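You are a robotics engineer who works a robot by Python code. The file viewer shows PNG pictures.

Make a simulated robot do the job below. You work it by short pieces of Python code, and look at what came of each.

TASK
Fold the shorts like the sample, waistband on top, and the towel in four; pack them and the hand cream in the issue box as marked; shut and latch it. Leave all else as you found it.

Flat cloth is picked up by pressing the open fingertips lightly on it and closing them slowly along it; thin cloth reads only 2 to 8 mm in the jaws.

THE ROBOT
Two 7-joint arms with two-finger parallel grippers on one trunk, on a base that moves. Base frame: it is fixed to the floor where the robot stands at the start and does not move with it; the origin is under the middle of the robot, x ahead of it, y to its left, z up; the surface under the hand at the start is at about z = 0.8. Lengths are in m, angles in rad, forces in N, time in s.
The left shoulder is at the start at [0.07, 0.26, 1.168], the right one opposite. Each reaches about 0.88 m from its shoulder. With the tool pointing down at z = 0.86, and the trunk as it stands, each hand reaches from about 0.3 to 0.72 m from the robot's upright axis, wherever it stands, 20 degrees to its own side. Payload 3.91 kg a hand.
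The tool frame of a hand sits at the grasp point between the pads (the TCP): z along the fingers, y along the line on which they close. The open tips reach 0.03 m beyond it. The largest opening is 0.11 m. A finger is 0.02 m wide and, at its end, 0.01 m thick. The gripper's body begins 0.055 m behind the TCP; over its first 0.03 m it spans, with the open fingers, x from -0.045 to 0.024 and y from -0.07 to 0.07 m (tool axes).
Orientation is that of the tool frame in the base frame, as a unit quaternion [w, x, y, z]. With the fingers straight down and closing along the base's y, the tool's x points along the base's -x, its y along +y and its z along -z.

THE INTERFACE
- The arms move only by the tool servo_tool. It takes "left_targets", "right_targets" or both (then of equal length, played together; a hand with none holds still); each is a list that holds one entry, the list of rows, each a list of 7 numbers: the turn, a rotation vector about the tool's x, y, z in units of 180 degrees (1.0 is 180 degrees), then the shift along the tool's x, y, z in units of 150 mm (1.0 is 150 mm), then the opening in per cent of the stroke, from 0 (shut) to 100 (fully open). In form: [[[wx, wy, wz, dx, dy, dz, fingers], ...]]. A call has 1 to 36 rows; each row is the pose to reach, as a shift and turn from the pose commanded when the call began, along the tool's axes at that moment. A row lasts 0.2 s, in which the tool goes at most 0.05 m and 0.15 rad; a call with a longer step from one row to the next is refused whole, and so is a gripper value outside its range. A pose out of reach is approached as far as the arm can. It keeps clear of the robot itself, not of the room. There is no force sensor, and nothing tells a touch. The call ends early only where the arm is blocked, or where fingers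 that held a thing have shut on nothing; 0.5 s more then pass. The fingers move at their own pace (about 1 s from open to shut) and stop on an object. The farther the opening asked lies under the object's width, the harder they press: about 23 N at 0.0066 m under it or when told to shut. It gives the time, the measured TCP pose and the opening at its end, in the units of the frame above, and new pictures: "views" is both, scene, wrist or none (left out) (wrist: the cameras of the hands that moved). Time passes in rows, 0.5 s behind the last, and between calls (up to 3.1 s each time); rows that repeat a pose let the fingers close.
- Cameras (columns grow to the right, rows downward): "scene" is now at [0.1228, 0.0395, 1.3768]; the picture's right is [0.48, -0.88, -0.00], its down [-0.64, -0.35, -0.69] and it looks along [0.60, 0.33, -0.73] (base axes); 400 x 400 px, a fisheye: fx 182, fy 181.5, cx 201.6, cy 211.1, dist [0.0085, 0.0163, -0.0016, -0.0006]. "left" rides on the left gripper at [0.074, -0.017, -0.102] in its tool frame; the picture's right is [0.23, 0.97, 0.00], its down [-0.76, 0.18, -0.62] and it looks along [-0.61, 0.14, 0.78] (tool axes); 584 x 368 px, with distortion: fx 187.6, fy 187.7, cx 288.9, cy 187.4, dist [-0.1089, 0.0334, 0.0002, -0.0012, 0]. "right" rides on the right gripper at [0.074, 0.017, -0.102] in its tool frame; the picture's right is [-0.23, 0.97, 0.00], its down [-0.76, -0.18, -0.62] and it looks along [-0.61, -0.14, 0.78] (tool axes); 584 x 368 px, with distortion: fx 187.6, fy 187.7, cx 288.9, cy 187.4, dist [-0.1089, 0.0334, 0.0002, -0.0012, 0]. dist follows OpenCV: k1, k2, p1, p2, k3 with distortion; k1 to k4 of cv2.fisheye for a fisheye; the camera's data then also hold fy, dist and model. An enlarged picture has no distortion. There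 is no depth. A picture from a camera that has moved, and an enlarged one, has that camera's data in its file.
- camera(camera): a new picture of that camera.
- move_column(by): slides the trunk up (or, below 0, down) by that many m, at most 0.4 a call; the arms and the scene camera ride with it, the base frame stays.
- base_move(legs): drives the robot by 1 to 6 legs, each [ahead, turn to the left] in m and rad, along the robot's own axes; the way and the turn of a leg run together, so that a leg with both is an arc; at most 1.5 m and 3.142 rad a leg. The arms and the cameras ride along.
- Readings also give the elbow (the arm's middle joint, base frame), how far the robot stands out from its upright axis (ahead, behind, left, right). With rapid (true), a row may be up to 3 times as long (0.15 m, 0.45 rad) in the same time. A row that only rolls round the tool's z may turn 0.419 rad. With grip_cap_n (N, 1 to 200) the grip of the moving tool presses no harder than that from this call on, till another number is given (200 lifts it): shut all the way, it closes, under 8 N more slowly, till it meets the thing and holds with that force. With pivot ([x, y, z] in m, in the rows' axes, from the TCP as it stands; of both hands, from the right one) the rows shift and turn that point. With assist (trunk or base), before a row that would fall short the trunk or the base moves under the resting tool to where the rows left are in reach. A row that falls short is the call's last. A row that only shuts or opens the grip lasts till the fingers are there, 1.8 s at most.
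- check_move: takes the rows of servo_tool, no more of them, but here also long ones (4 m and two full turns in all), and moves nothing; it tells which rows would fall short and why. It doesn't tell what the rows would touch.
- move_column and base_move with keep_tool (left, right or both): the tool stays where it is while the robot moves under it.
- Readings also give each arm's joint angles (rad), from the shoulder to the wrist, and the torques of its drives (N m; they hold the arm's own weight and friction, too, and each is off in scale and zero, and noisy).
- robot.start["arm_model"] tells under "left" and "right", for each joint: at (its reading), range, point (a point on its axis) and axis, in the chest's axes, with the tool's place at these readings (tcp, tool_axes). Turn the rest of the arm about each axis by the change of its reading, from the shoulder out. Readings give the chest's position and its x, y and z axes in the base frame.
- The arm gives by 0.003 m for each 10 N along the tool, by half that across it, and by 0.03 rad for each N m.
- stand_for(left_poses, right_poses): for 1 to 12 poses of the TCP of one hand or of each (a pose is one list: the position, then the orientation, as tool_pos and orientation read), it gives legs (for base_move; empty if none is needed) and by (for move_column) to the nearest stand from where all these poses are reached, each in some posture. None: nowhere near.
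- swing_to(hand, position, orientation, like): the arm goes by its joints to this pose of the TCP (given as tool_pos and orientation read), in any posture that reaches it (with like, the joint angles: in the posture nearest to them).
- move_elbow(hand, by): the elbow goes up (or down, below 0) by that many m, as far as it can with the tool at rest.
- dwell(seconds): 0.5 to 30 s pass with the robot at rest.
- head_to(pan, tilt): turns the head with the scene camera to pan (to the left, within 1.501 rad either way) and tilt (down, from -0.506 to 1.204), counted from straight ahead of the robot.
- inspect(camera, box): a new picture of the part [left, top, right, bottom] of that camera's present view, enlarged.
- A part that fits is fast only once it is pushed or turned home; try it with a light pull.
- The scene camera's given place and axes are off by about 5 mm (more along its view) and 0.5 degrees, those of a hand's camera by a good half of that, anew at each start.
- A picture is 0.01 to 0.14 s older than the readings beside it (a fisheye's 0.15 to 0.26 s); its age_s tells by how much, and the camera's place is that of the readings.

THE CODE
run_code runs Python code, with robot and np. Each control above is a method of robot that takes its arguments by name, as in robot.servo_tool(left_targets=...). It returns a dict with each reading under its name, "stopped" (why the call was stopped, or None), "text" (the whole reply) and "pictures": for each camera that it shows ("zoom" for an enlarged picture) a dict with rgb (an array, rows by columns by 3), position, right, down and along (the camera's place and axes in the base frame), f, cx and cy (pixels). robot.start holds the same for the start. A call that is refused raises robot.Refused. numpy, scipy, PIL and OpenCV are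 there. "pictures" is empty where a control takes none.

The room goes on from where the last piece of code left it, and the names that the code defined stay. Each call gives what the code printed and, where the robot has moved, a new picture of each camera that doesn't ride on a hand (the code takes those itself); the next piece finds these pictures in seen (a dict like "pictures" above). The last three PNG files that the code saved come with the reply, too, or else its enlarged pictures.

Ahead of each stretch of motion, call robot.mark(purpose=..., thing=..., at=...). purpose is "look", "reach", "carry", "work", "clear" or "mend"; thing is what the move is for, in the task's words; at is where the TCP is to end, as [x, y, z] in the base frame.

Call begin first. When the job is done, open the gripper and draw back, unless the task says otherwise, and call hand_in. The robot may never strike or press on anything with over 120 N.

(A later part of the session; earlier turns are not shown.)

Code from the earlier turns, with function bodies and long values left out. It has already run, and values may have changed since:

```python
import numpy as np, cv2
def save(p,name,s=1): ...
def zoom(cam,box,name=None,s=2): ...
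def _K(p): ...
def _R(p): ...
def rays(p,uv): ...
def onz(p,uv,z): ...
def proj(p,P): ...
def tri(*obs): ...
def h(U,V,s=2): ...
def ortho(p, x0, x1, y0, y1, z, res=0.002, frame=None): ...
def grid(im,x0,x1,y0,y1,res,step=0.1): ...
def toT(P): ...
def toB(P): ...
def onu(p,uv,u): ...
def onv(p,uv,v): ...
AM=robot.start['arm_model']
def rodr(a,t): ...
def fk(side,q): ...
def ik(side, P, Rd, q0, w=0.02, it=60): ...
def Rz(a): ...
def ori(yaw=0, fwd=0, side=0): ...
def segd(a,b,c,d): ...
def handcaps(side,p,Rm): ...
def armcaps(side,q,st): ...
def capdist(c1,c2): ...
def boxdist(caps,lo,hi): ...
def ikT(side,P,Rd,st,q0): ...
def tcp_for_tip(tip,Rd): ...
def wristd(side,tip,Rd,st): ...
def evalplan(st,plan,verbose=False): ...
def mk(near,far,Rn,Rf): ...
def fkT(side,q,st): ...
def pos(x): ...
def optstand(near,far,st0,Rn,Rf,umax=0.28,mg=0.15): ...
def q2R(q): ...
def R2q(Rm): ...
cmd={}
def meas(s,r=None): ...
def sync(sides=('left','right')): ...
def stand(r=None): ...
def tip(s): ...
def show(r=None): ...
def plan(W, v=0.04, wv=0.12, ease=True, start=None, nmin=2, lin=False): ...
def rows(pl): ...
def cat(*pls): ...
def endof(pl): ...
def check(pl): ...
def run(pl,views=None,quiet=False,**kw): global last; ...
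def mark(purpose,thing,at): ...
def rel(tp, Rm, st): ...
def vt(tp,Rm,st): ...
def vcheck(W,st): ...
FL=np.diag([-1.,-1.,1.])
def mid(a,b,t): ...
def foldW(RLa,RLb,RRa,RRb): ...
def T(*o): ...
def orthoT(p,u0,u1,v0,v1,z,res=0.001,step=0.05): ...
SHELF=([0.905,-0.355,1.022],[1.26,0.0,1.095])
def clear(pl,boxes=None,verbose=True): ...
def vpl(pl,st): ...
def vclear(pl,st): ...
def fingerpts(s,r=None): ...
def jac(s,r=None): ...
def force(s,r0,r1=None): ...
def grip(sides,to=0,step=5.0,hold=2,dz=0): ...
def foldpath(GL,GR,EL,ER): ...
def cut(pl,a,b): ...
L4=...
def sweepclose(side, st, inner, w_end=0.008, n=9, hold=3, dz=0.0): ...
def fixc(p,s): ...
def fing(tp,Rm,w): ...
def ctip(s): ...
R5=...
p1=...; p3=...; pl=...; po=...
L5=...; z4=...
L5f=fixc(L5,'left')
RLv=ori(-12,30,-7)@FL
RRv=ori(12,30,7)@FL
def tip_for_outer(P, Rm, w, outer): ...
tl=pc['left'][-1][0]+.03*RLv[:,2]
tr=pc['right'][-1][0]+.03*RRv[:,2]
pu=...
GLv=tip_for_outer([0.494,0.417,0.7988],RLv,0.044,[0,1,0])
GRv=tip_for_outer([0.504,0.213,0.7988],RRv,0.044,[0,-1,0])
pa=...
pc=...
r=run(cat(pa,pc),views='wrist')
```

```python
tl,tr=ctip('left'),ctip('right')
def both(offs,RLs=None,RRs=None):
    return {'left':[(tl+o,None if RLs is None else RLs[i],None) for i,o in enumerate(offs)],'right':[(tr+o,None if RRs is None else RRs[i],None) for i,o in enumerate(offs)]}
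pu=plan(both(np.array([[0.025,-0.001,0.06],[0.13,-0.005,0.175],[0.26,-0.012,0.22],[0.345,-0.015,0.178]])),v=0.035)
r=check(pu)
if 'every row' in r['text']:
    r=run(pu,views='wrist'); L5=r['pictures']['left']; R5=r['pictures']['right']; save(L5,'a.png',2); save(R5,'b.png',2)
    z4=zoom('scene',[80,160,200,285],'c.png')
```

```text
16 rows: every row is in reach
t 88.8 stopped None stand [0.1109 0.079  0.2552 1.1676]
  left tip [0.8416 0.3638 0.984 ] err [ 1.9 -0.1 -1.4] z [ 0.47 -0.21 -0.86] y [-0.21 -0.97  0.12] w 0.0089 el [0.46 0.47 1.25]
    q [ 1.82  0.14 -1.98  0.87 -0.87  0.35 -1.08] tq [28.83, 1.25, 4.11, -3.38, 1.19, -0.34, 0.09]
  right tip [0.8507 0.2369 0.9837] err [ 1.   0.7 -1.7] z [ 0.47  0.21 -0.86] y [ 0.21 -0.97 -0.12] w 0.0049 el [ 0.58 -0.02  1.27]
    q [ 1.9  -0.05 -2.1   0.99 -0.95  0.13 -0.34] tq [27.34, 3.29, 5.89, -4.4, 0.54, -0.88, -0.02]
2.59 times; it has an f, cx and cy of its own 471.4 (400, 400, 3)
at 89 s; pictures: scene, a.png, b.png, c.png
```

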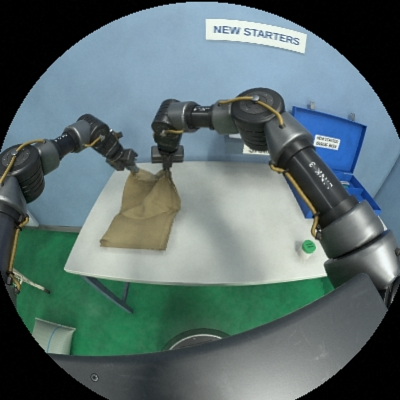

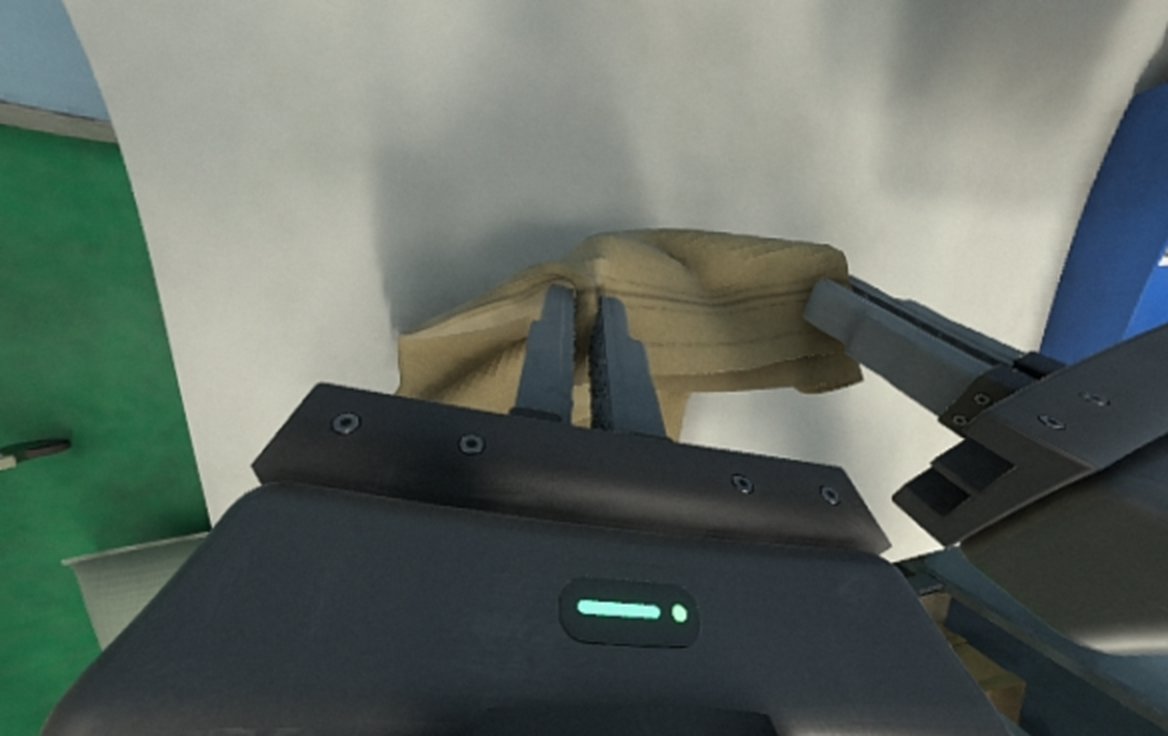

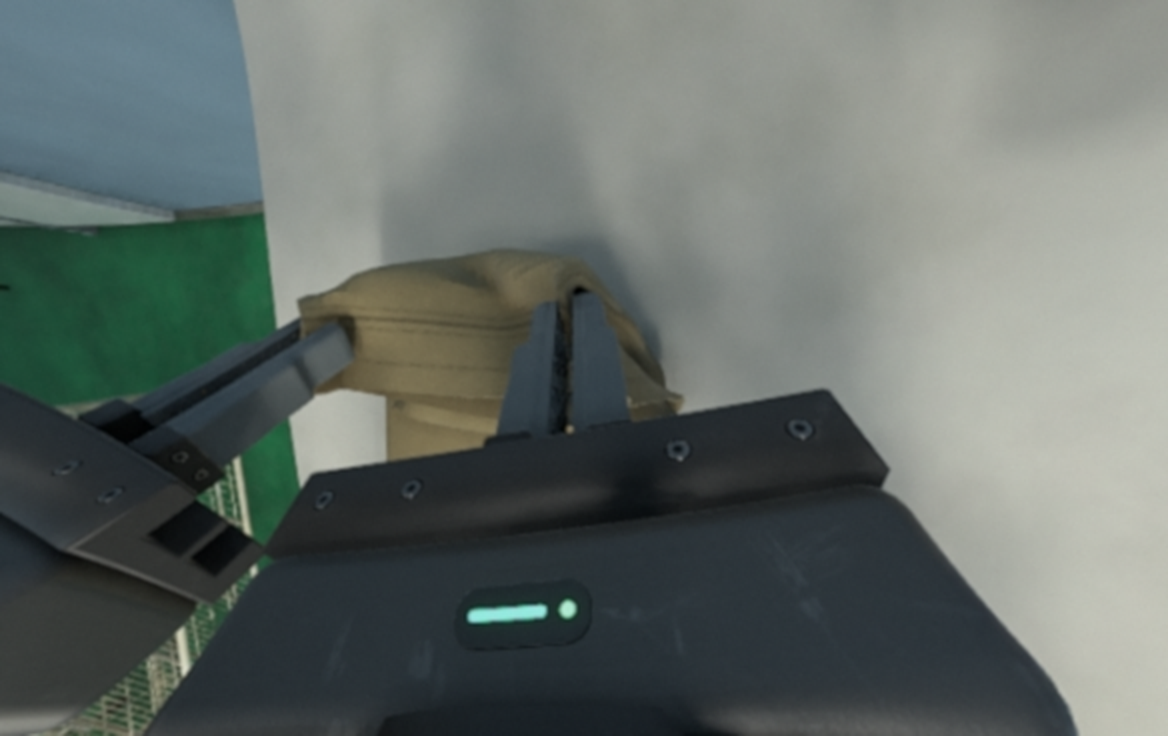

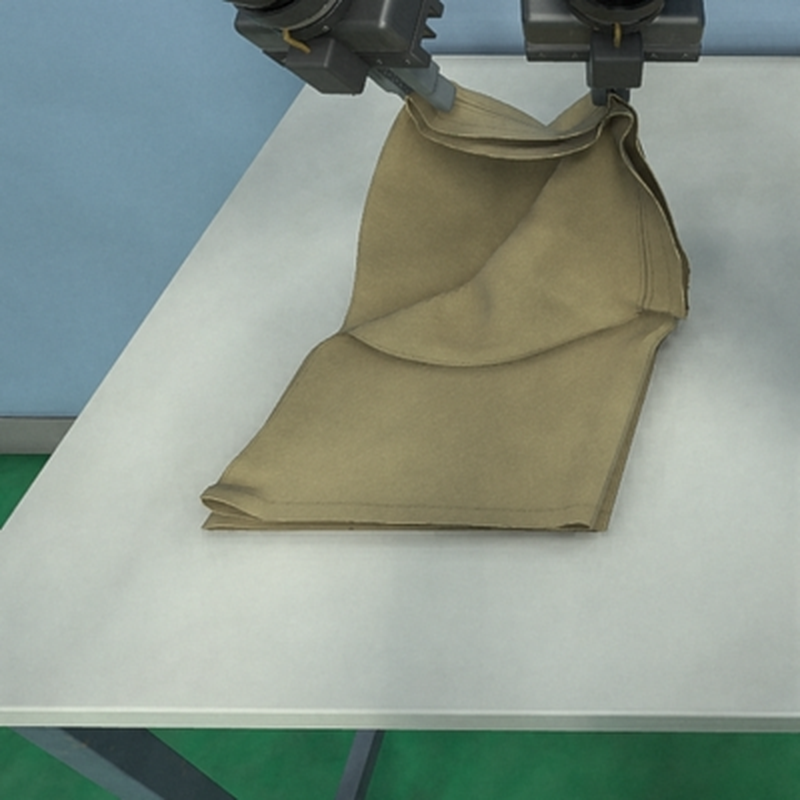

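```python
save(orthoT(z4,0.44,1.05,0.1,0.66,0.806,0.0008),'a.png')
print(toT(onz(z4,[h(203,528),h(607,530),h(343,333),h(688,317),h(662,345),h(460,366)],0.804)))
print(toT(onz(fixc(L5,'left'),[h(399,336)],0.81)),toT(onz(fixc(R5,'right'),[h(682,400)],0.81)))
```

```text
[[0.5957 0.509  0.804 ]
 [0.5956 0.2267 0.804 ]
 [0.7834 0.4752 0.804 ]
 [0.8035 0.1881 0.804 ]
 [0.771  0.2068 0.804 ]
 [0.7471 0.3679 0.804 ]]
[0.8233 0.4743 0.81  ] [0.7784 0.1836 0.81  ]
at 89 s; pictures: a.png
```

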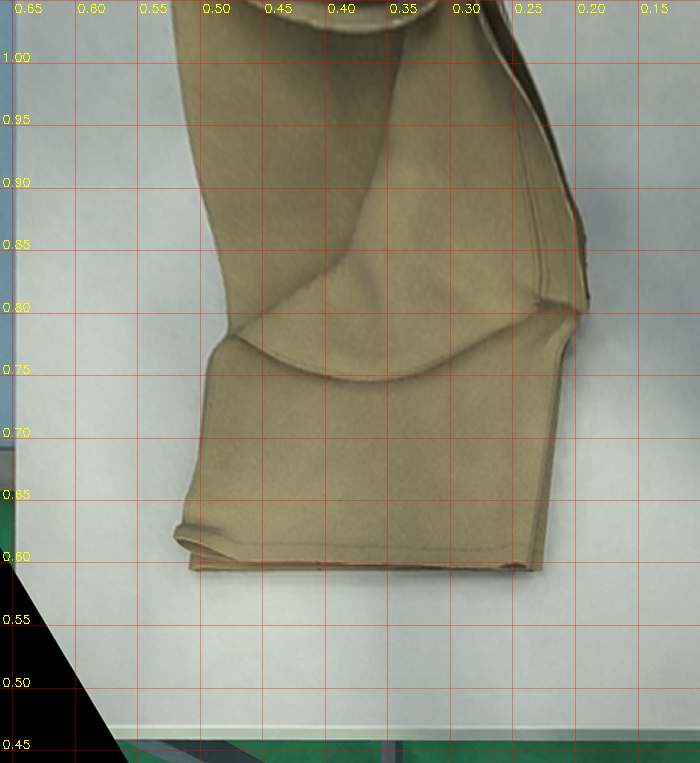

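```python
st2=stand()+[0.14*np.cos(0.255),0.14*np.sin(0.255),0,0]
tl,tr=ctip('left'),ctip('right')
RLx=ori(-12,45,-7)@FL; RRx=ori(12,45,7)@FL; RLy=ori(-10,18,-9)@FL; RRy=ori(10,18,9)@FL
pu=plan({'left':[((0.925,0.358,0.935),None,None),((0.985,0.353,0.865),RLx,None)],'right':[((0.930,0.230,0.935),None,None),((0.985,0.225,0.865),RRx,None)]},v=0.03)
pb=plan({'left':[((0.90,0.353,0.89),None,None),((0.74,0.353,0.905),None,None),((0.60,0.353,0.83),RLy,None)],'right':[((0.902,0.225,0.89),None,None),((0.745,0.225,0.905),None,None),((0.612,0.225,0.83),RRy,None)]},v=0.03,start=endof(pu))
r=check(vpl(cat(pu,pb),st2))
if 'every row' in r['text']:
    last=robot.base_move(legs=[[0.14,0.0]],keep_tool='both'); show(); sync()
    pu=plan({'left':[((0.925,0.358,0.935),None,None),((0.985,0.353,0.865),RLx,None)],'right':[((0.930,0.230,0.935),None,None),((0.985,0.225,0.865),RRx,None)]},v=0.03)
    r=run(pu,views='wrist'); L5=r['pictures']['left']; R5=r['pictures']['right']; save(L5,'a.png',1.5)
    z4=zoom('scene',[80,170,200,305],'b.png'); save(orthoT(z4,0.44,1.1,0.1,0.66,0.806,0.0008),'c.png')
```

```text
25 rows: every row is in reach
t 92.7 stopped None stand [0.2472 0.1145 0.2569 1.1686]
  left tip [0.842  0.3653 0.9841] err [ 2.2  1.4 -1.3] z [ 0.47 -0.21 -0.86] y [-0.21 -0.97  0.12] w 0.0089 el [0.55 0.6  1.27]
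    q [ 1.9   0.43 -1.86  1.69 -0.94 -0.04 -0.7 ] tq [23.81, 0.65, 7.82, -2.34, 1.0, -0.37, 0.02]
  right tip [0.8522 0.2374 0.9838] err [ 2.6  1.2 -1.6] z [ 0.46  0.21 -0.86] y [ 0.21 -0.97 -0.12] w 0.0049 el [ 0.72 -0.04  1.32]
    q [ 2.01  0.11 -1.97  1.72 -1.09 -0.15  0.11] tq [21.82, 3.04, 7.73, -3.21, 0.14, -0.95, -0.05]
t 95.1 stopped None stand [0.247  0.1143 0.2569 1.1689]
  left tip [0.9853 0.3524 0.8649] err [ 0.4 -0.5 -0.2] z [ 0.67 -0.23 -0.7 ] y [-0.21 -0.97  0.12] w 0.0089 el [0.6  0.54 1.15]
    q [ 1.55  0.23 -1.94  1.14 -0.48 -0.15 -1.06] tq [27.85, 1.17, 6.68, -0.92, 1.62, -0.36, 0.03]
  right tip [0.9846 0.2248 0.8652] err [-0.3 -0.3  0.2] z [ 0.67  0.24 -0.7 ] y [ 0.21 -0.97 -0.13] w 0.0049 el [ 0.75 -0.04  1.2 ]
    q [ 1.71  0.12 -2.19  1.37 -0.71 -0.49 -0.23] tq [26.31, 1.55, 7.2, -3.1, 0.46, -0.99, -0.04]
2.33 times; it has an f, cx and cy of its own 423.3 (400, 400, 3)
at 95 s; pictures: scene, a.png, b.png, c.png
```

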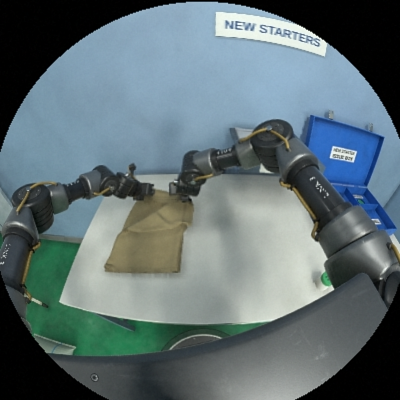

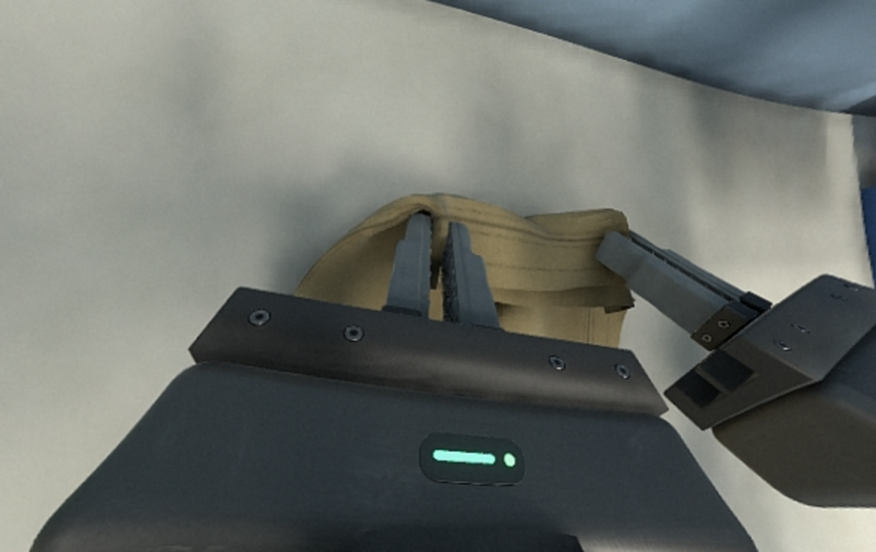

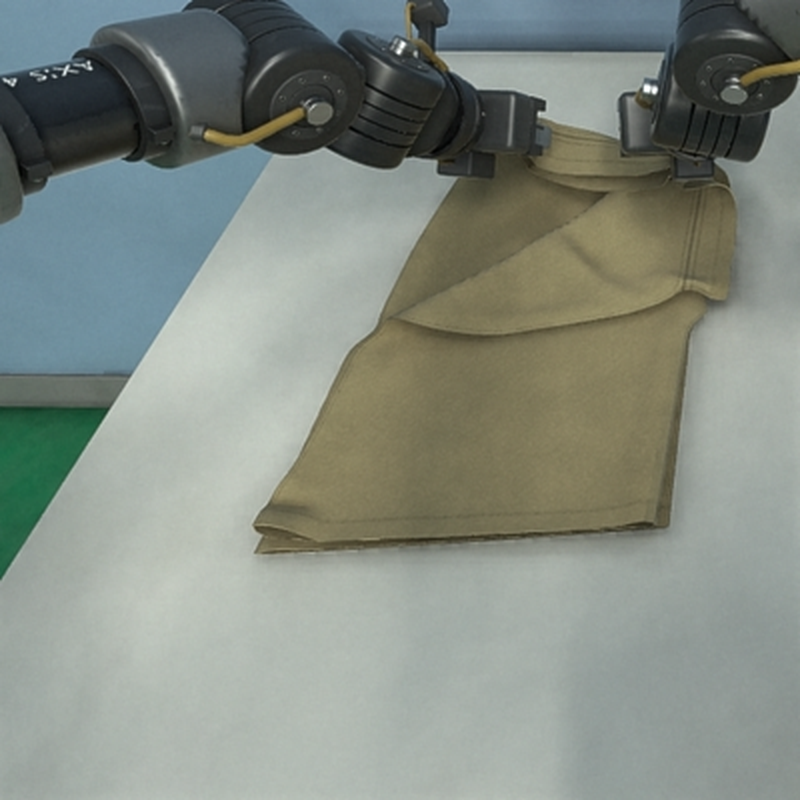

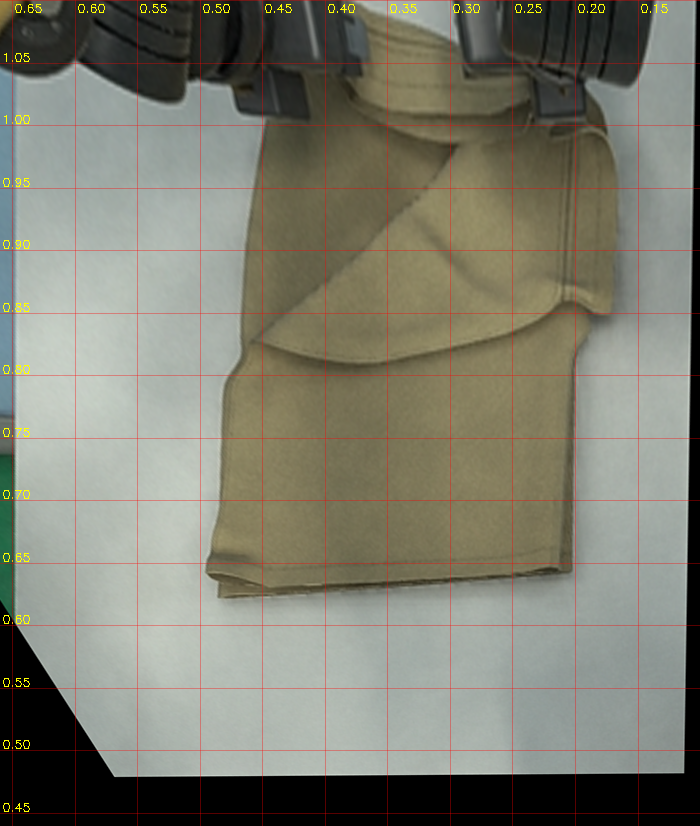

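```python
RLy=ori(-3,20,-9)@FL; RRy=ori(17,20,9)@FL
pb=plan({'left':[((0.93,0.352,0.95),None,None),((0.835,0.346,1.01),mid(RLx,RLy,.5),None),((0.74,0.338,0.985),None,None),((0.675,0.333,0.935),RLy,None)],
         'right':[((0.936,0.224,0.95),None,None),((0.85,0.218,1.005),mid(RRx,RRy,.5),None),((0.76,0.211,0.98),None,None),((0.698,0.206,0.93),RRy,None)]},v=0.03)
r=check(pb)
if 'every row' in r['text']:
    r=run(pb,views='wrist'); L5=r['pictures']['left']; R5=r['pictures']['right']; save(L5,'a.png',2); save(R5,'b.png',2)
    z4=zoom('scene',[80,170,210,305],'c.png')
```

```text
16 rows: every row is in reach
t 99.0 stopped None stand [0.2469 0.1145 0.2569 1.1679]
  left tip [0.6744 0.3328 0.935 ] err [-0.6 -0.1 -0. ] z [ 0.33 -0.17 -0.93] y [-0.06 -0.99  0.16] w 0.0092 el [0.54 0.6  1.28]
    q [ 1.92  0.45 -1.87  2.26 -1.08 -0.18 -0.08] tq [20.35, 0.95, 6.63, -1.81, 0.29, -0.32, 0.03]
  right tip [0.6979 0.2059 0.9296] err [-0.2 -0.1 -0.4] z [ 0.29  0.24 -0.93] y [ 0.29 -0.94 -0.16] w 0.0049 el [ 0.73 -0.04  1.31]
    q [ 1.97  0.12 -1.91  2.18 -1.12 -0.22  0.45] tq [19.54, 2.81, 7.34, -2.19, -0.1, -0.51, -0.12]
2.33 times; it has an f, cx and cy of its own 423.3 (400, 400, 3)
at 99 s; pictures: scene, a.png, b.png, c.png
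```

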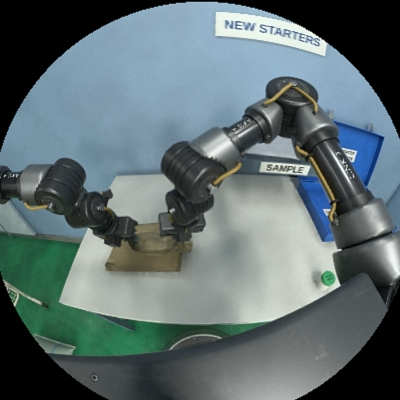

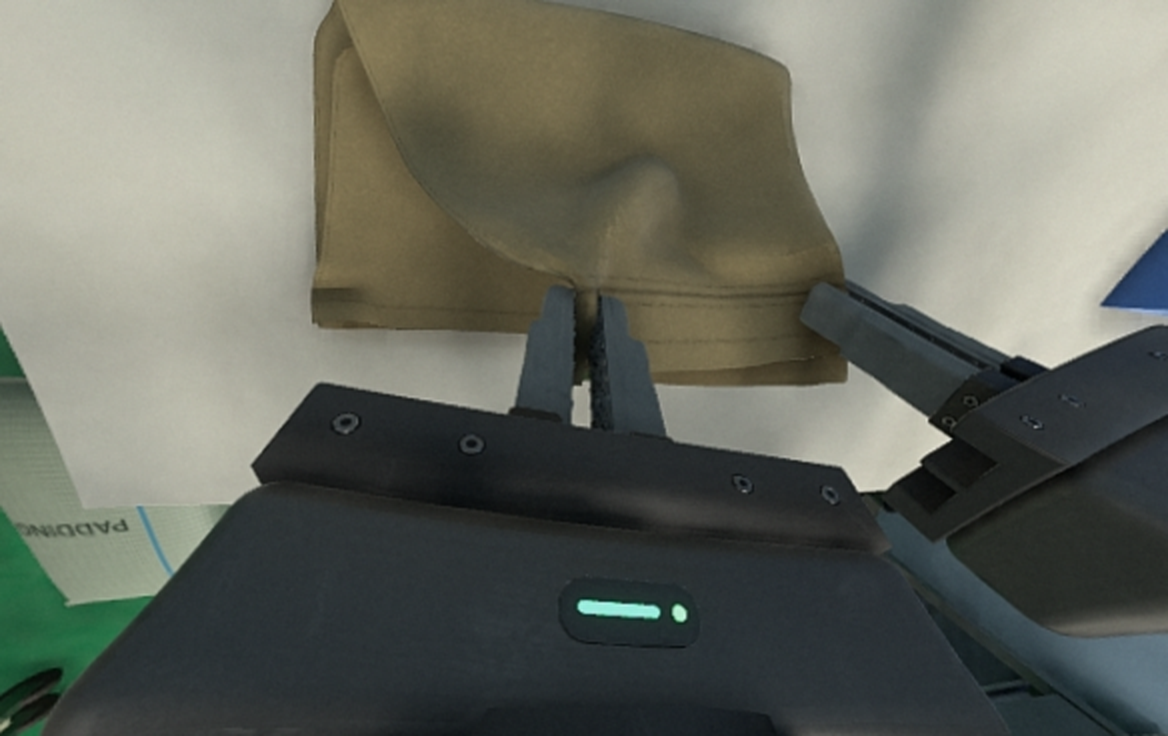

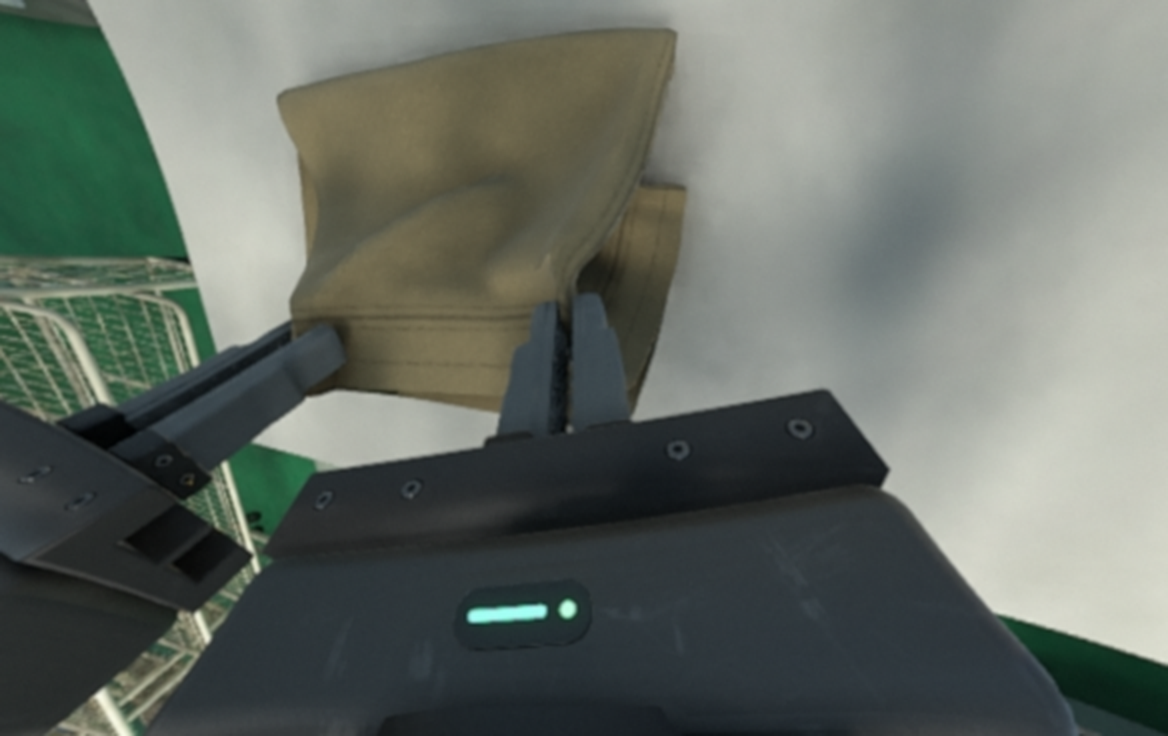

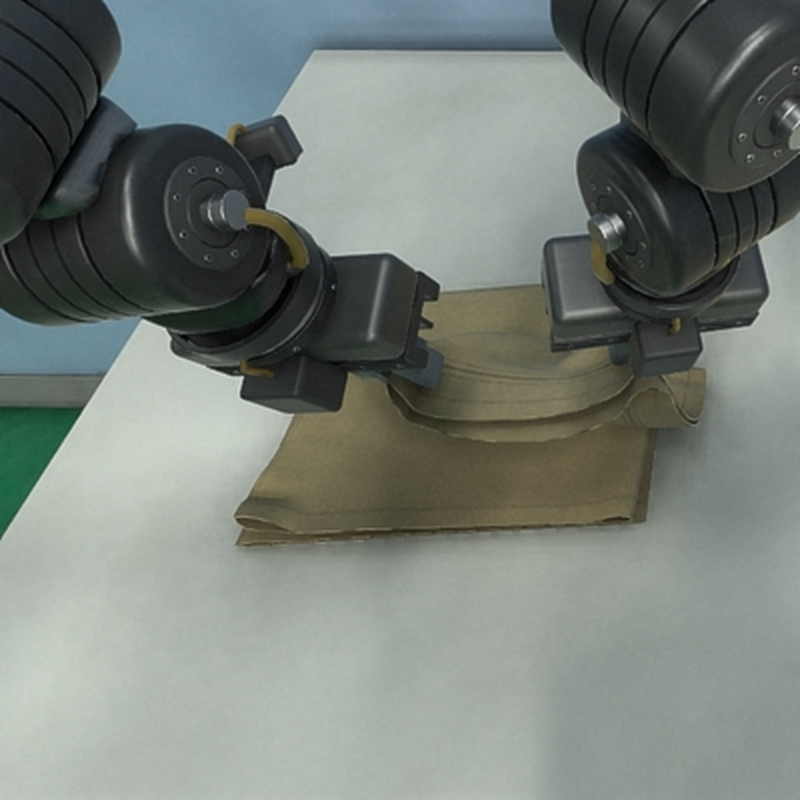

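```python
zB=zoom('right',[230,0,380,220],'a.png',2)
z7=zoom('scene',[120,215,205,280],'b.png')
print(toT(onz(fixc(R5,'right'),[h(675,32),h(280,97),h(686,187),h(640,185),h(637,410)],0.812)))
print(toT(onz(fixc(L5,'left'),[h(313,324),h(520,333),h(320,20),h(788,70)],0.806)))
```

```text
1.55 times; it has an f, cx and cy of its own 291.7 (372, 584, 3)
4.19 times; it has an f, cx and cy of its own 762.3 (400, 400, 3)
[[0.8474 0.1855 0.812 ]
 [0.8169 0.477  0.812 ]
 [0.7643 0.1671 0.812 ]
 [0.7634 0.1959 0.812 ]
 [0.6069 0.1778 0.812 ]]
[[0.6266 0.4847 0.806 ]
 [0.6336 0.3434 0.806 ]
 [0.8007 0.4746 0.806 ]
 [0.8548 0.1724 0.806 ]]
at 99 s; pictures: a.png, b.png
```

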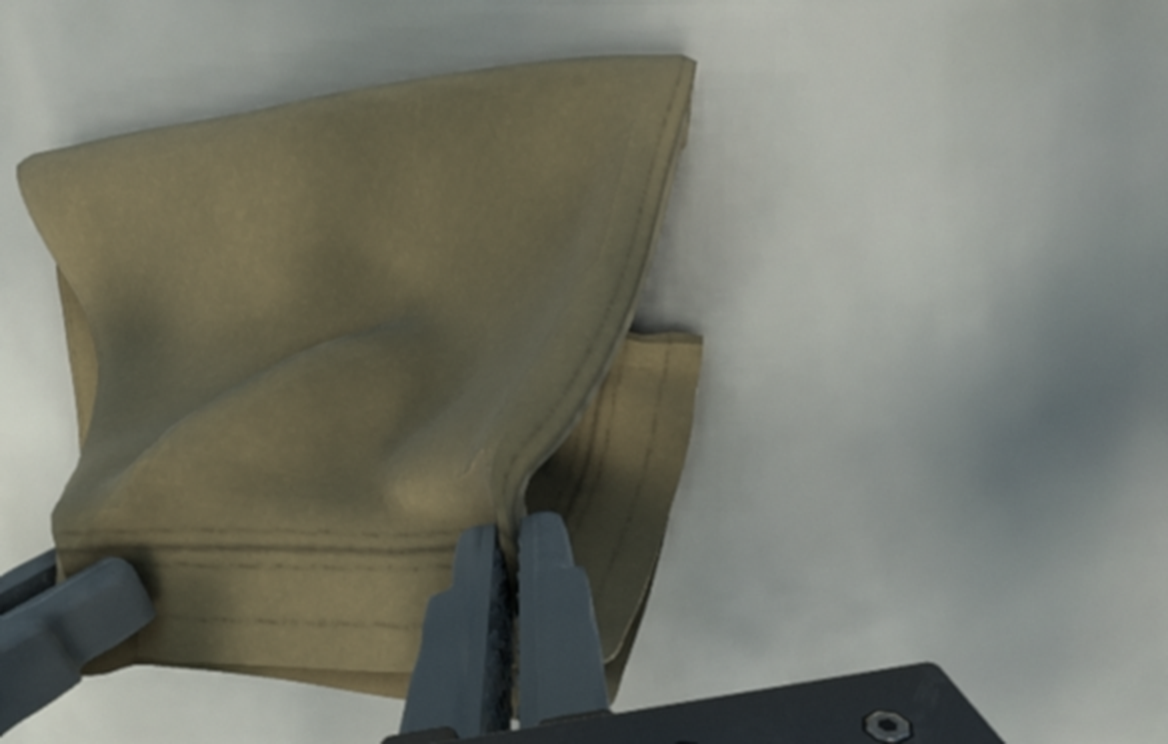

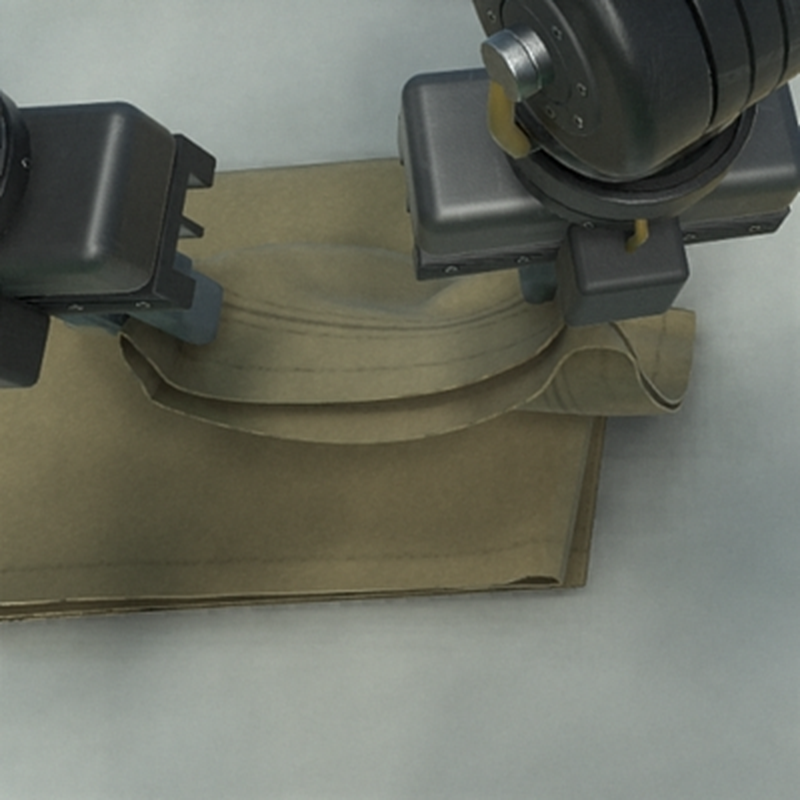

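```python
stA=np.array([0.281,0.1234,0.2548]); Rq=Rz(-stA[2])
def bear(p,uv):
    o=Rq@(toT(p['position'])-[stA[0],stA[1],0]); d=Rq@toT(rays(p,uv)[0]); return o,d
for n,uv in dict(rear=(150,145),frontL=(232,215),slotL=(250,215),frontR=(310,230),chestBL=(250,452),chestRear=(5,435)).items():
    o,d=bear(L4,h(*uv)); print(n,[ (y,(o+d*(y-o[1])/d[1]).round(3)[[0,2]].tolist()) for y in (0.17,0.08,0.06,-0.06,-0.08)])
save(L4,'a.png',2)
```

```text
rear [(0.17, [-0.064, 0.676]), (0.08, [-0.217, 0.587]), (0.06, [-0.251, 0.567]), (-0.06, [-0.456, 0.449]), (-0.08, [-0.49, 0.429])]
frontL [(0.17, [0.062, 0.752]), (0.08, [-0.053, 0.687]), (0.06, [-0.079, 0.673]), (-0.06, [-0.232, 0.586]), (-0.08, [-0.258, 0.571])]
slotL [(0.17, [0.082, 0.75]), (0.08, [-0.028, 0.685]), (0.06, [-0.052, 0.67]), (-0.06, [-0.198, 0.582]), (-0.08, [-0.223, 0.568])]
frontR [(0.17, [0.153, 0.762]), (0.08, [0.066, 0.7]), (0.06, [0.046, 0.686]), (-0.06, [-0.071, 0.603]), (-0.08, [-0.09, 0.589])]
chestBL [(0.17, [0.177, 0.977]), (0.08, [0.097, 0.98]), (0.06, [0.079, 0.98]), (-0.06, [-0.028, 0.984]), (-0.08, [-0.046, 0.985])]
chestRear [(0.17, [-0.015, 0.987]), (0.08, [-0.154, 0.993]), (0.06, [-0.185, 0.994]), (-0.06, [-0.371, 1.002]), (-0.08, [-0.401, 1.003])]
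at 99 s; pictures: a.png
```

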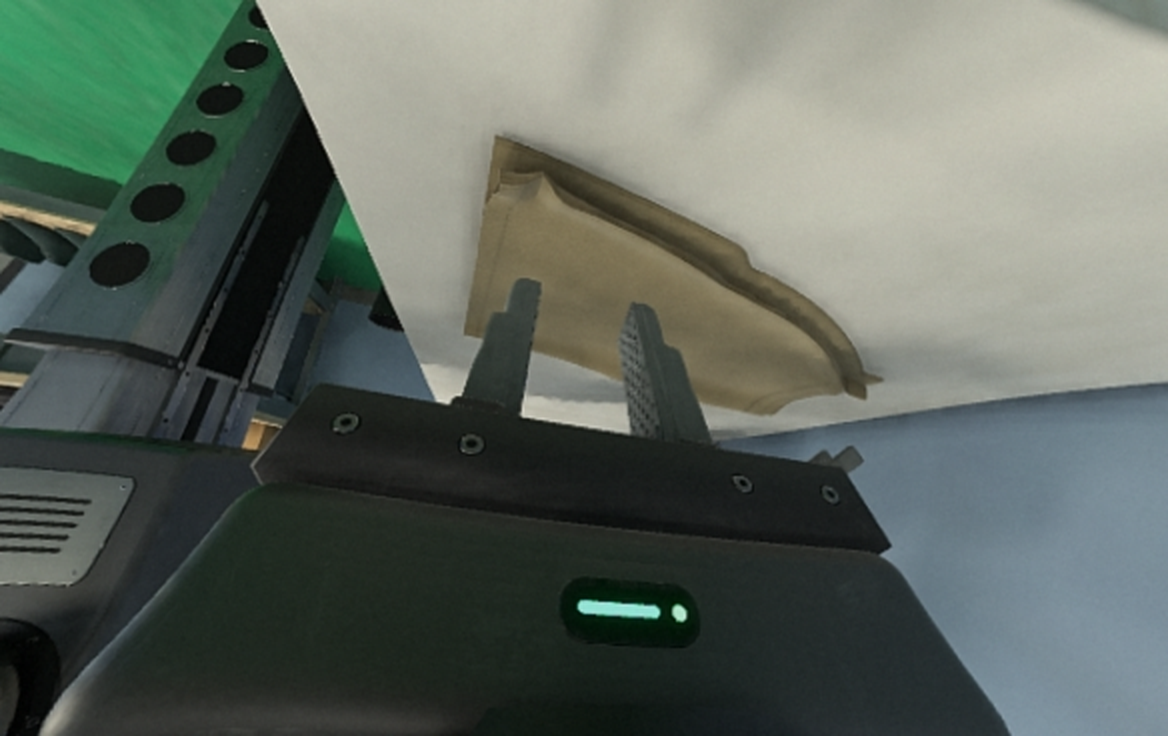

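```python
def arcstand(st,d,a):
    st=np.array(st,float); c=d if abs(a)<1e-6 else d*np.sin(a/2)/(a/2); hd=st[2]+a/2
    return st+[c*np.cos(hd),c*np.sin(hd),a,0]
def ride(pose,s0,s1):
    Rq=Rz(s1[2]-s0[2]); return (Rq@(pose[0]-[s0[0],s0[1],s0[3]])+[s1[0],s1[1],s1[3]],Rq@pose[1],pose[2])
s0=stand(); leg=[0.145,-0.07]; s1=arcstand(s0,*leg); print(s1)
RLa=ori(-5,20,-9)@FL; RRa=ori(17,20,9)@FL
p1=plan({'left':[((0.745,0.338,0.995),RLa,None)],'right':[((0.763,0.211,0.992),RRa,None)]},v=0.03)
stt={s:ride(p1[s][-1],s0,s1) for s in AM}; print({s:stt[s][0]+.03*stt[s][1][:,2] for s in AM})
RLb=ori(-7,22,-9)@FL; RRb=ori(15,22,9)@FL
p2=plan({'left':[((0.975,0.352,0.93),None,None),((1.035,0.358,0.845),RLb,None)],'right':[((0.983,0.224,0.93),None,None),((1.04,0.23,0.845),RRb,None)]},v=0.03,start=stt)
po={s:[(p2[s][-1][0],p2[s][-1][1],30.)] for s in AM}
p3=plan({'left':[((1.07,0.362,0.828),ori(-7,30,-9)@FL,None),((1.115,0.366,0.832),ori(-7,40,-9)@FL,None),((1.05,0.44,0.93),ori(-10,35,-9)@FL,36)],
         'right':[((1.075,0.228,0.828),ori(15,30,9)@FL,None),((1.12,0.228,0.832),ori(15,40,9)@FL,None),((1.04,0.17,0.93),ori(10,35,5)@FL,36)]},v=0.028,start=endof(po))
pl=cat(p2,po,p3); vclear(pl,s1); check(cat(p1,vpl(pl,s1)))
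```

```text
[0.3883 0.1464 0.1869 1.1679]
{'left': array([0.9008, 0.3345, 0.995 ]), 'right': array([0.9099, 0.2066, 0.992 ])}
   err 0.0 arms 0.018 shelf [ 0.027 -0.014  0.085  0.069  0.107]
27 rows: every row is in reach
at 99 s; pictures: scene
```

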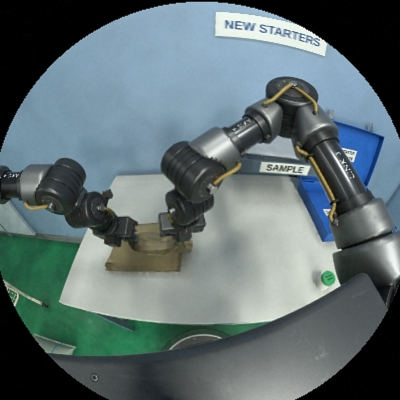

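```python
def mkA(s1,pr,yr):
    p1=plan({'left':[((0.745,0.338,0.995),RLa,None)],'right':[((0.763,0.211,0.992),RRa,None)]},v=0.03)
    stt={s:ride(p1[s][-1],s0,s1) for s in AM}
    RLb=ori(-10,22,-12)@FL; RRb=ori(yr,pr,5)@FL
    p2=plan({'left':[((0.975,0.352,0.93),None,None),((1.035,0.358,0.845),RLb,None)],'right':[((0.983,0.224,0.93),None,None),((1.04,0.23,0.845),RRb,None)]},v=0.03,start=stt)
    po={s:[(p2[s][-1][0],p2[s][-1][1],30.)] for s in AM}
    p3=plan({'left':[((1.07,0.362,0.828),ori(-10,30,-12)@FL,None),((1.115,0.366,0.832),ori(-10,38,-12)@FL,None),((1.05,0.44,0.93),ori(-10,35,-9)@FL,36)],
         'right':[((1.075,0.228,0.828),ori(yr,pr+5,5)@FL,None),((1.12,0.228,0.832),ori(yr,pr+12,5)@FL,None),((1.04,0.2,0.93),ori(yr,pr+10,5)@FL,36)]},v=0.028,start=endof(po))
    return p1,cat(p2,po,p3),stt
for s1 in (arcstand(s0,0.145,-0.07),arcstand(s0,0.145,-0.25),np.array([0.37,0.2,0.1,1.168]),np.array([0.37,0.2,0.0,1.168]),np.array([0.37,0.25,0.0,1.168])):
    for pr,yr in ((10,5),(22,5)):
        p1,pl,stt=mkA(s1,pr,yr); print(s1,pr,yr,(stt['left'][0]+.03*stt['left'][1][:,2]).round(3)); vclear(pl,s1)
```

```text
[0.3883 0.1464 0.1869 1.1679] 10 5 [0.901 0.335 0.995]
   err 0.0 arms 0.013 shelf [0.04  0.035 0.131 0.103 0.143]
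[0.3883 0.1464 0.1869 1.1679] 22 5 [0.901 0.335 0.995]
   err 0.0 arms 0.01 shelf [0.038 0.023 0.127 0.103 0.14 ]
[0.3903 0.1335 0.0069 1.1679] 10 5 [0.928 0.227 0.995]
   err 0.02 arms 0.014 shelf [0.064 0.042 0.047 0.019 0.051]
[0.3903 0.1335 0.0069 1.1679] 22 5 [0.928 0.227 0.995]
   err 0.0 arms 0.01 shelf [0.06  0.041 0.047 0.019 0.051]
[0.37  0.2   0.1   1.168] 10 5 [0.897 0.343 0.995]
   err 0.0 arms 0.013 shelf [0.062 0.053 0.131 0.105 0.143]
[0.37  0.2   0.1   1.168] 22 5 [0.897 0.343 0.995]
   err 0.0 arms 0.01 shelf [0.05  0.033 0.127 0.104 0.14 ]
[0.37  0.2   0.    1.168] 10 5 [0.909 0.29  0.995]
   err 0.0 arms 0.013 shelf [0.088 0.069 0.108 0.08  0.106]
[0.37  0.2   0.    1.168] 22 5 [0.909 0.29  0.995]
   err 0.0 arms 0.01 shelf [0.067 0.048 0.108 0.08  0.106]
[0.37  0.25  0.    1.168] 10 5 [0.909 0.34  0.995]
   err 0.0 arms 0.013 shelf [0.082 0.068 0.131 0.105 0.143]
[0.37  0.25  0.    1.168] 22 5 [0.909 0.34  0.995]
   err 0.0 arms 0.01 shelf [0.065 0.046 0.127 0.104 0.14 ]
at 99 s; pictures: none, as the robot has not moved
```

```python
mark('mend','shorts',[1.03,0.36,0.87])
p1=plan({'left':[((0.745,0.340,0.995),ori(-8,20,-11)@FL,None)],'right':[((0.763,0.212,0.992),ori(14,18,7)@FL,None)]},v=0.03)
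run(p1,quiet=True)
last=robot.base_move(legs=[[0.145,-0.07]]); sync(); show()
pr,yr=14,8
p2=plan({'left':[((0.975,0.350,0.935),None,None),((1.035,0.358,0.848),ori(-10,22,-12)@FL,None)],'right':[((0.983,0.222,0.935),None,None),((1.04,0.23,0.848),ori(yr,pr,6)@FL,None)]},v=0.03)
vclear(p2,stand()); r=check(p2)
if 'every row' in r['text']:
    r=run(p2,views='wrist'); L5=r['pictures']['left']; R5=r['pictures']['right']; save(L5,'a.png',1.5); save(R5,'c.png',1.5)
    print(boxdist(armcaps('right',last['right_joint angles'],stand()),*SHELF))
    z4=zoom('scene',[90,175,230,330],'b.png')
```

```text
t 102.8 stopped None stand [0.3859 0.1459 0.1861 1.1689]
  left tip [0.8983 0.3356 0.9954] err [0. 0. 0.] z [ 0.3  -0.25 -0.92] y [-0.2  -0.96  0.19] w 0.0089 el [0.7  0.62 1.3 ]
    q [ 1.97  0.47 -1.8   1.96 -1.06  0.07 -0.39] tq [22.17, 0.71, 6.75, -2.58, 0.73, -0.44, 0.09]
  right tip [0.9074 0.2068 0.9925] err [0. 0. 0.] z [ 0.28  0.17 -0.94] y [ 0.17 -0.98 -0.12] w 0.0049 el [ 0.84 -0.07  1.34]
    q [ 2.07  0.17 -1.88  1.92 -1.13  0.05  0.23] tq [20.51, 2.97, 7.35, -3.34, -0.07, -0.76, 0.0]
   err 0.0 arms 0.015 shelf [0.067 0.044 0.141 0.108 0.155]
9 rows: every row is in reach
t 105.4 stopped None stand [0.3868 0.1458 0.1861 1.1698]
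  left tip [1.0357 0.3578 0.8478] err [ 0.8 -0.3 -0.1] z [ 0.33 -0.25 -0.91] y [-0.17 -0.96  0.2 ] w 0.0089 el [0.76 0.57 1.18]
    q [ 1.64  0.3  -1.93  1.31 -0.83  0.06 -0.82] tq [27.33, 1.21, 6.88, -1.46, 0.85, -0.11, 0.0]
  right tip [1.0409 0.2302 0.8474] err [ 0.9  0.1 -0.6] z [ 0.23  0.14 -0.96] y [ 0.14 -0.98 -0.11] w 0.0049 el [ 0.87 -0.01  1.22]
    q [ 1.74  0.01 -2.11  1.21 -0.94  0.13 -0.24] tq [25.17, 1.31, 6.35, -3.19, 0.29, -0.42, -0.04]
0.044042602302844666
1.96 times; it has an f, cx and cy of its own 357.4 (400, 400, 3)
at 106 s; pictures: scene, a.png, c.png, b.png
```

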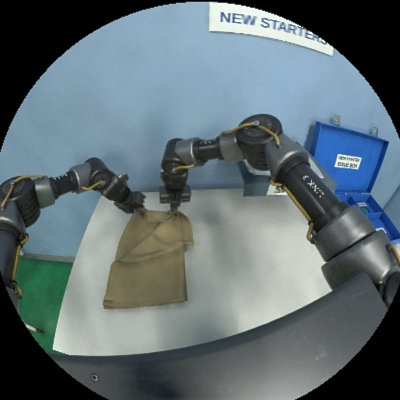

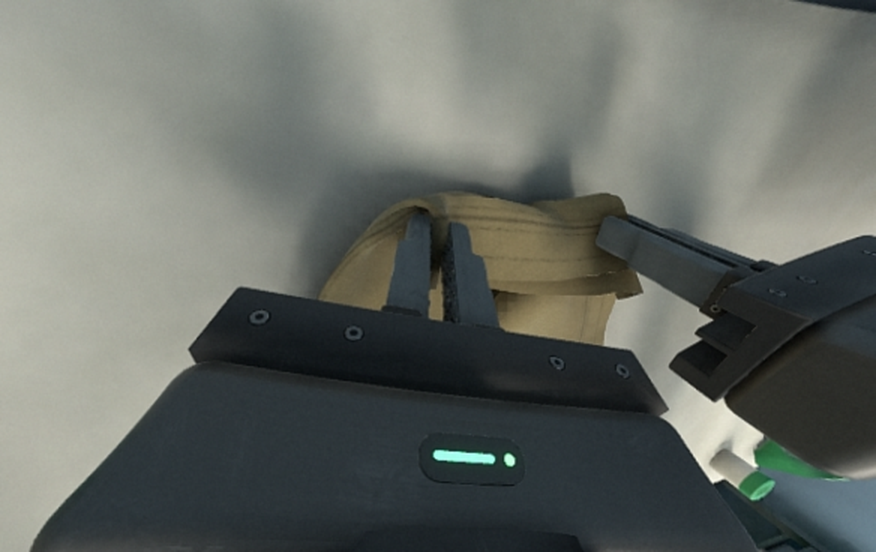

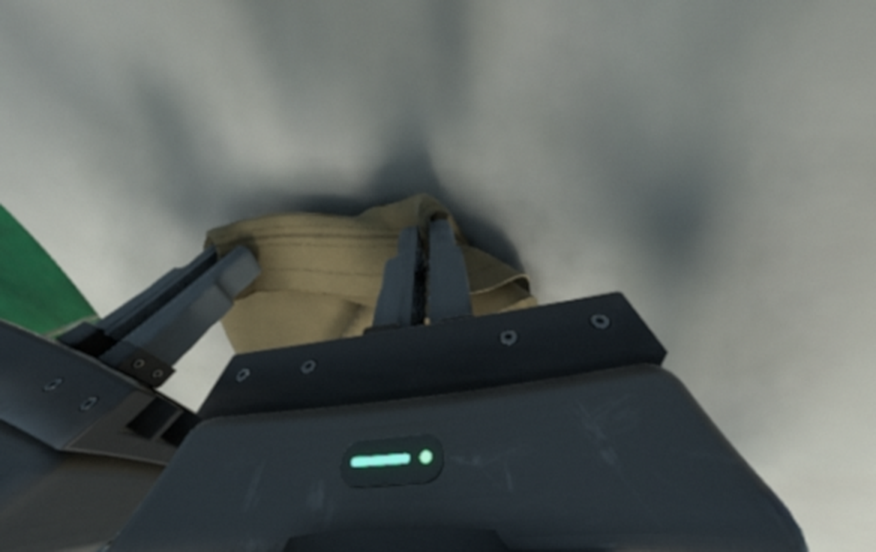

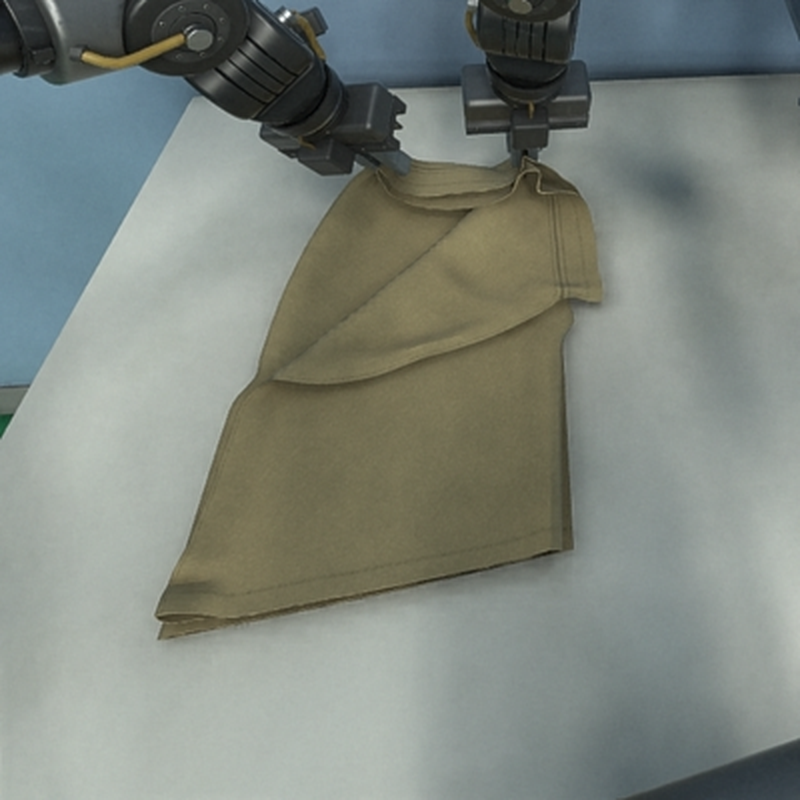

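```python
po={s:[(cmd[s][0],cmd[s][1],30.)] for s in AM}
p3=plan({'left':[((1.07,0.364,0.828),ori(-10,30,-12)@FL,None),((1.118,0.372,0.830),ori(-10,38,-12)@FL,None),((1.05,0.45,0.93),ori(-10,35,-9)@FL,36)],
         'right':[((1.075,0.234,0.828),ori(yr,pr+5,5)@FL,None),((1.122,0.24,0.830),ori(yr,pr+12,5)@FL,None),((1.0,0.22,0.93),ori(-10,15,0)@FL,36)]},v=0.028,start=endof(po))
pl=cat(po,p3); vclear(pl,stand()); r=check(pl)
if 'every row' in r['text']:
    r=run(pl,views='wrist'); L5=r['pictures']['left']; R5=r['pictures']['right']; save(L5,'a.png',1.5)
    z4=zoom('scene',[90,185,230,330],'b.png'); save(orthoT(z4,0.55,1.2,0.05,0.62,0.806,0.0008),'c.png')
```

```text
err 0.0 arms 0.015 shelf [0.041 0.036 0.152 0.146 0.169]
13 rows: every row is in reach
t 109.1 stopped None stand [0.3871 0.146  0.1861 1.1686]
  left tip [1.0508 0.4497 0.9296] err [ 0.8 -0.3 -0.5] z [ 0.54 -0.23 -0.81] y [-0.17 -0.97  0.16] w 0.0389 el [0.7  0.65 1.22]
    q [ 1.76  0.56 -1.93  1.52 -0.74 -0.07 -0.89] tq [25.42, -0.14, 7.61, -1.94, 1.13, -0.15, -0.03]
  right tip [1.0006 0.2194 0.9295] err [ 0.6 -0.6 -0.5] z [ 0.26 -0.05 -0.97] y [-0.17 -0.98  0.  ] w 0.0389 el [0.85 0.02 1.28]
    q [ 1.91 -0.05 -2.03  1.33 -1.23  0.18  0.17] tq [24.09, 2.88, 6.27, -3.89, -0.09, -0.37, -0.1]
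2.08 times; it has an f, cx and cy of its own 379.4 (400, 400, 3)
at 109 s; pictures: scene, a.png, b.png, c.png
```

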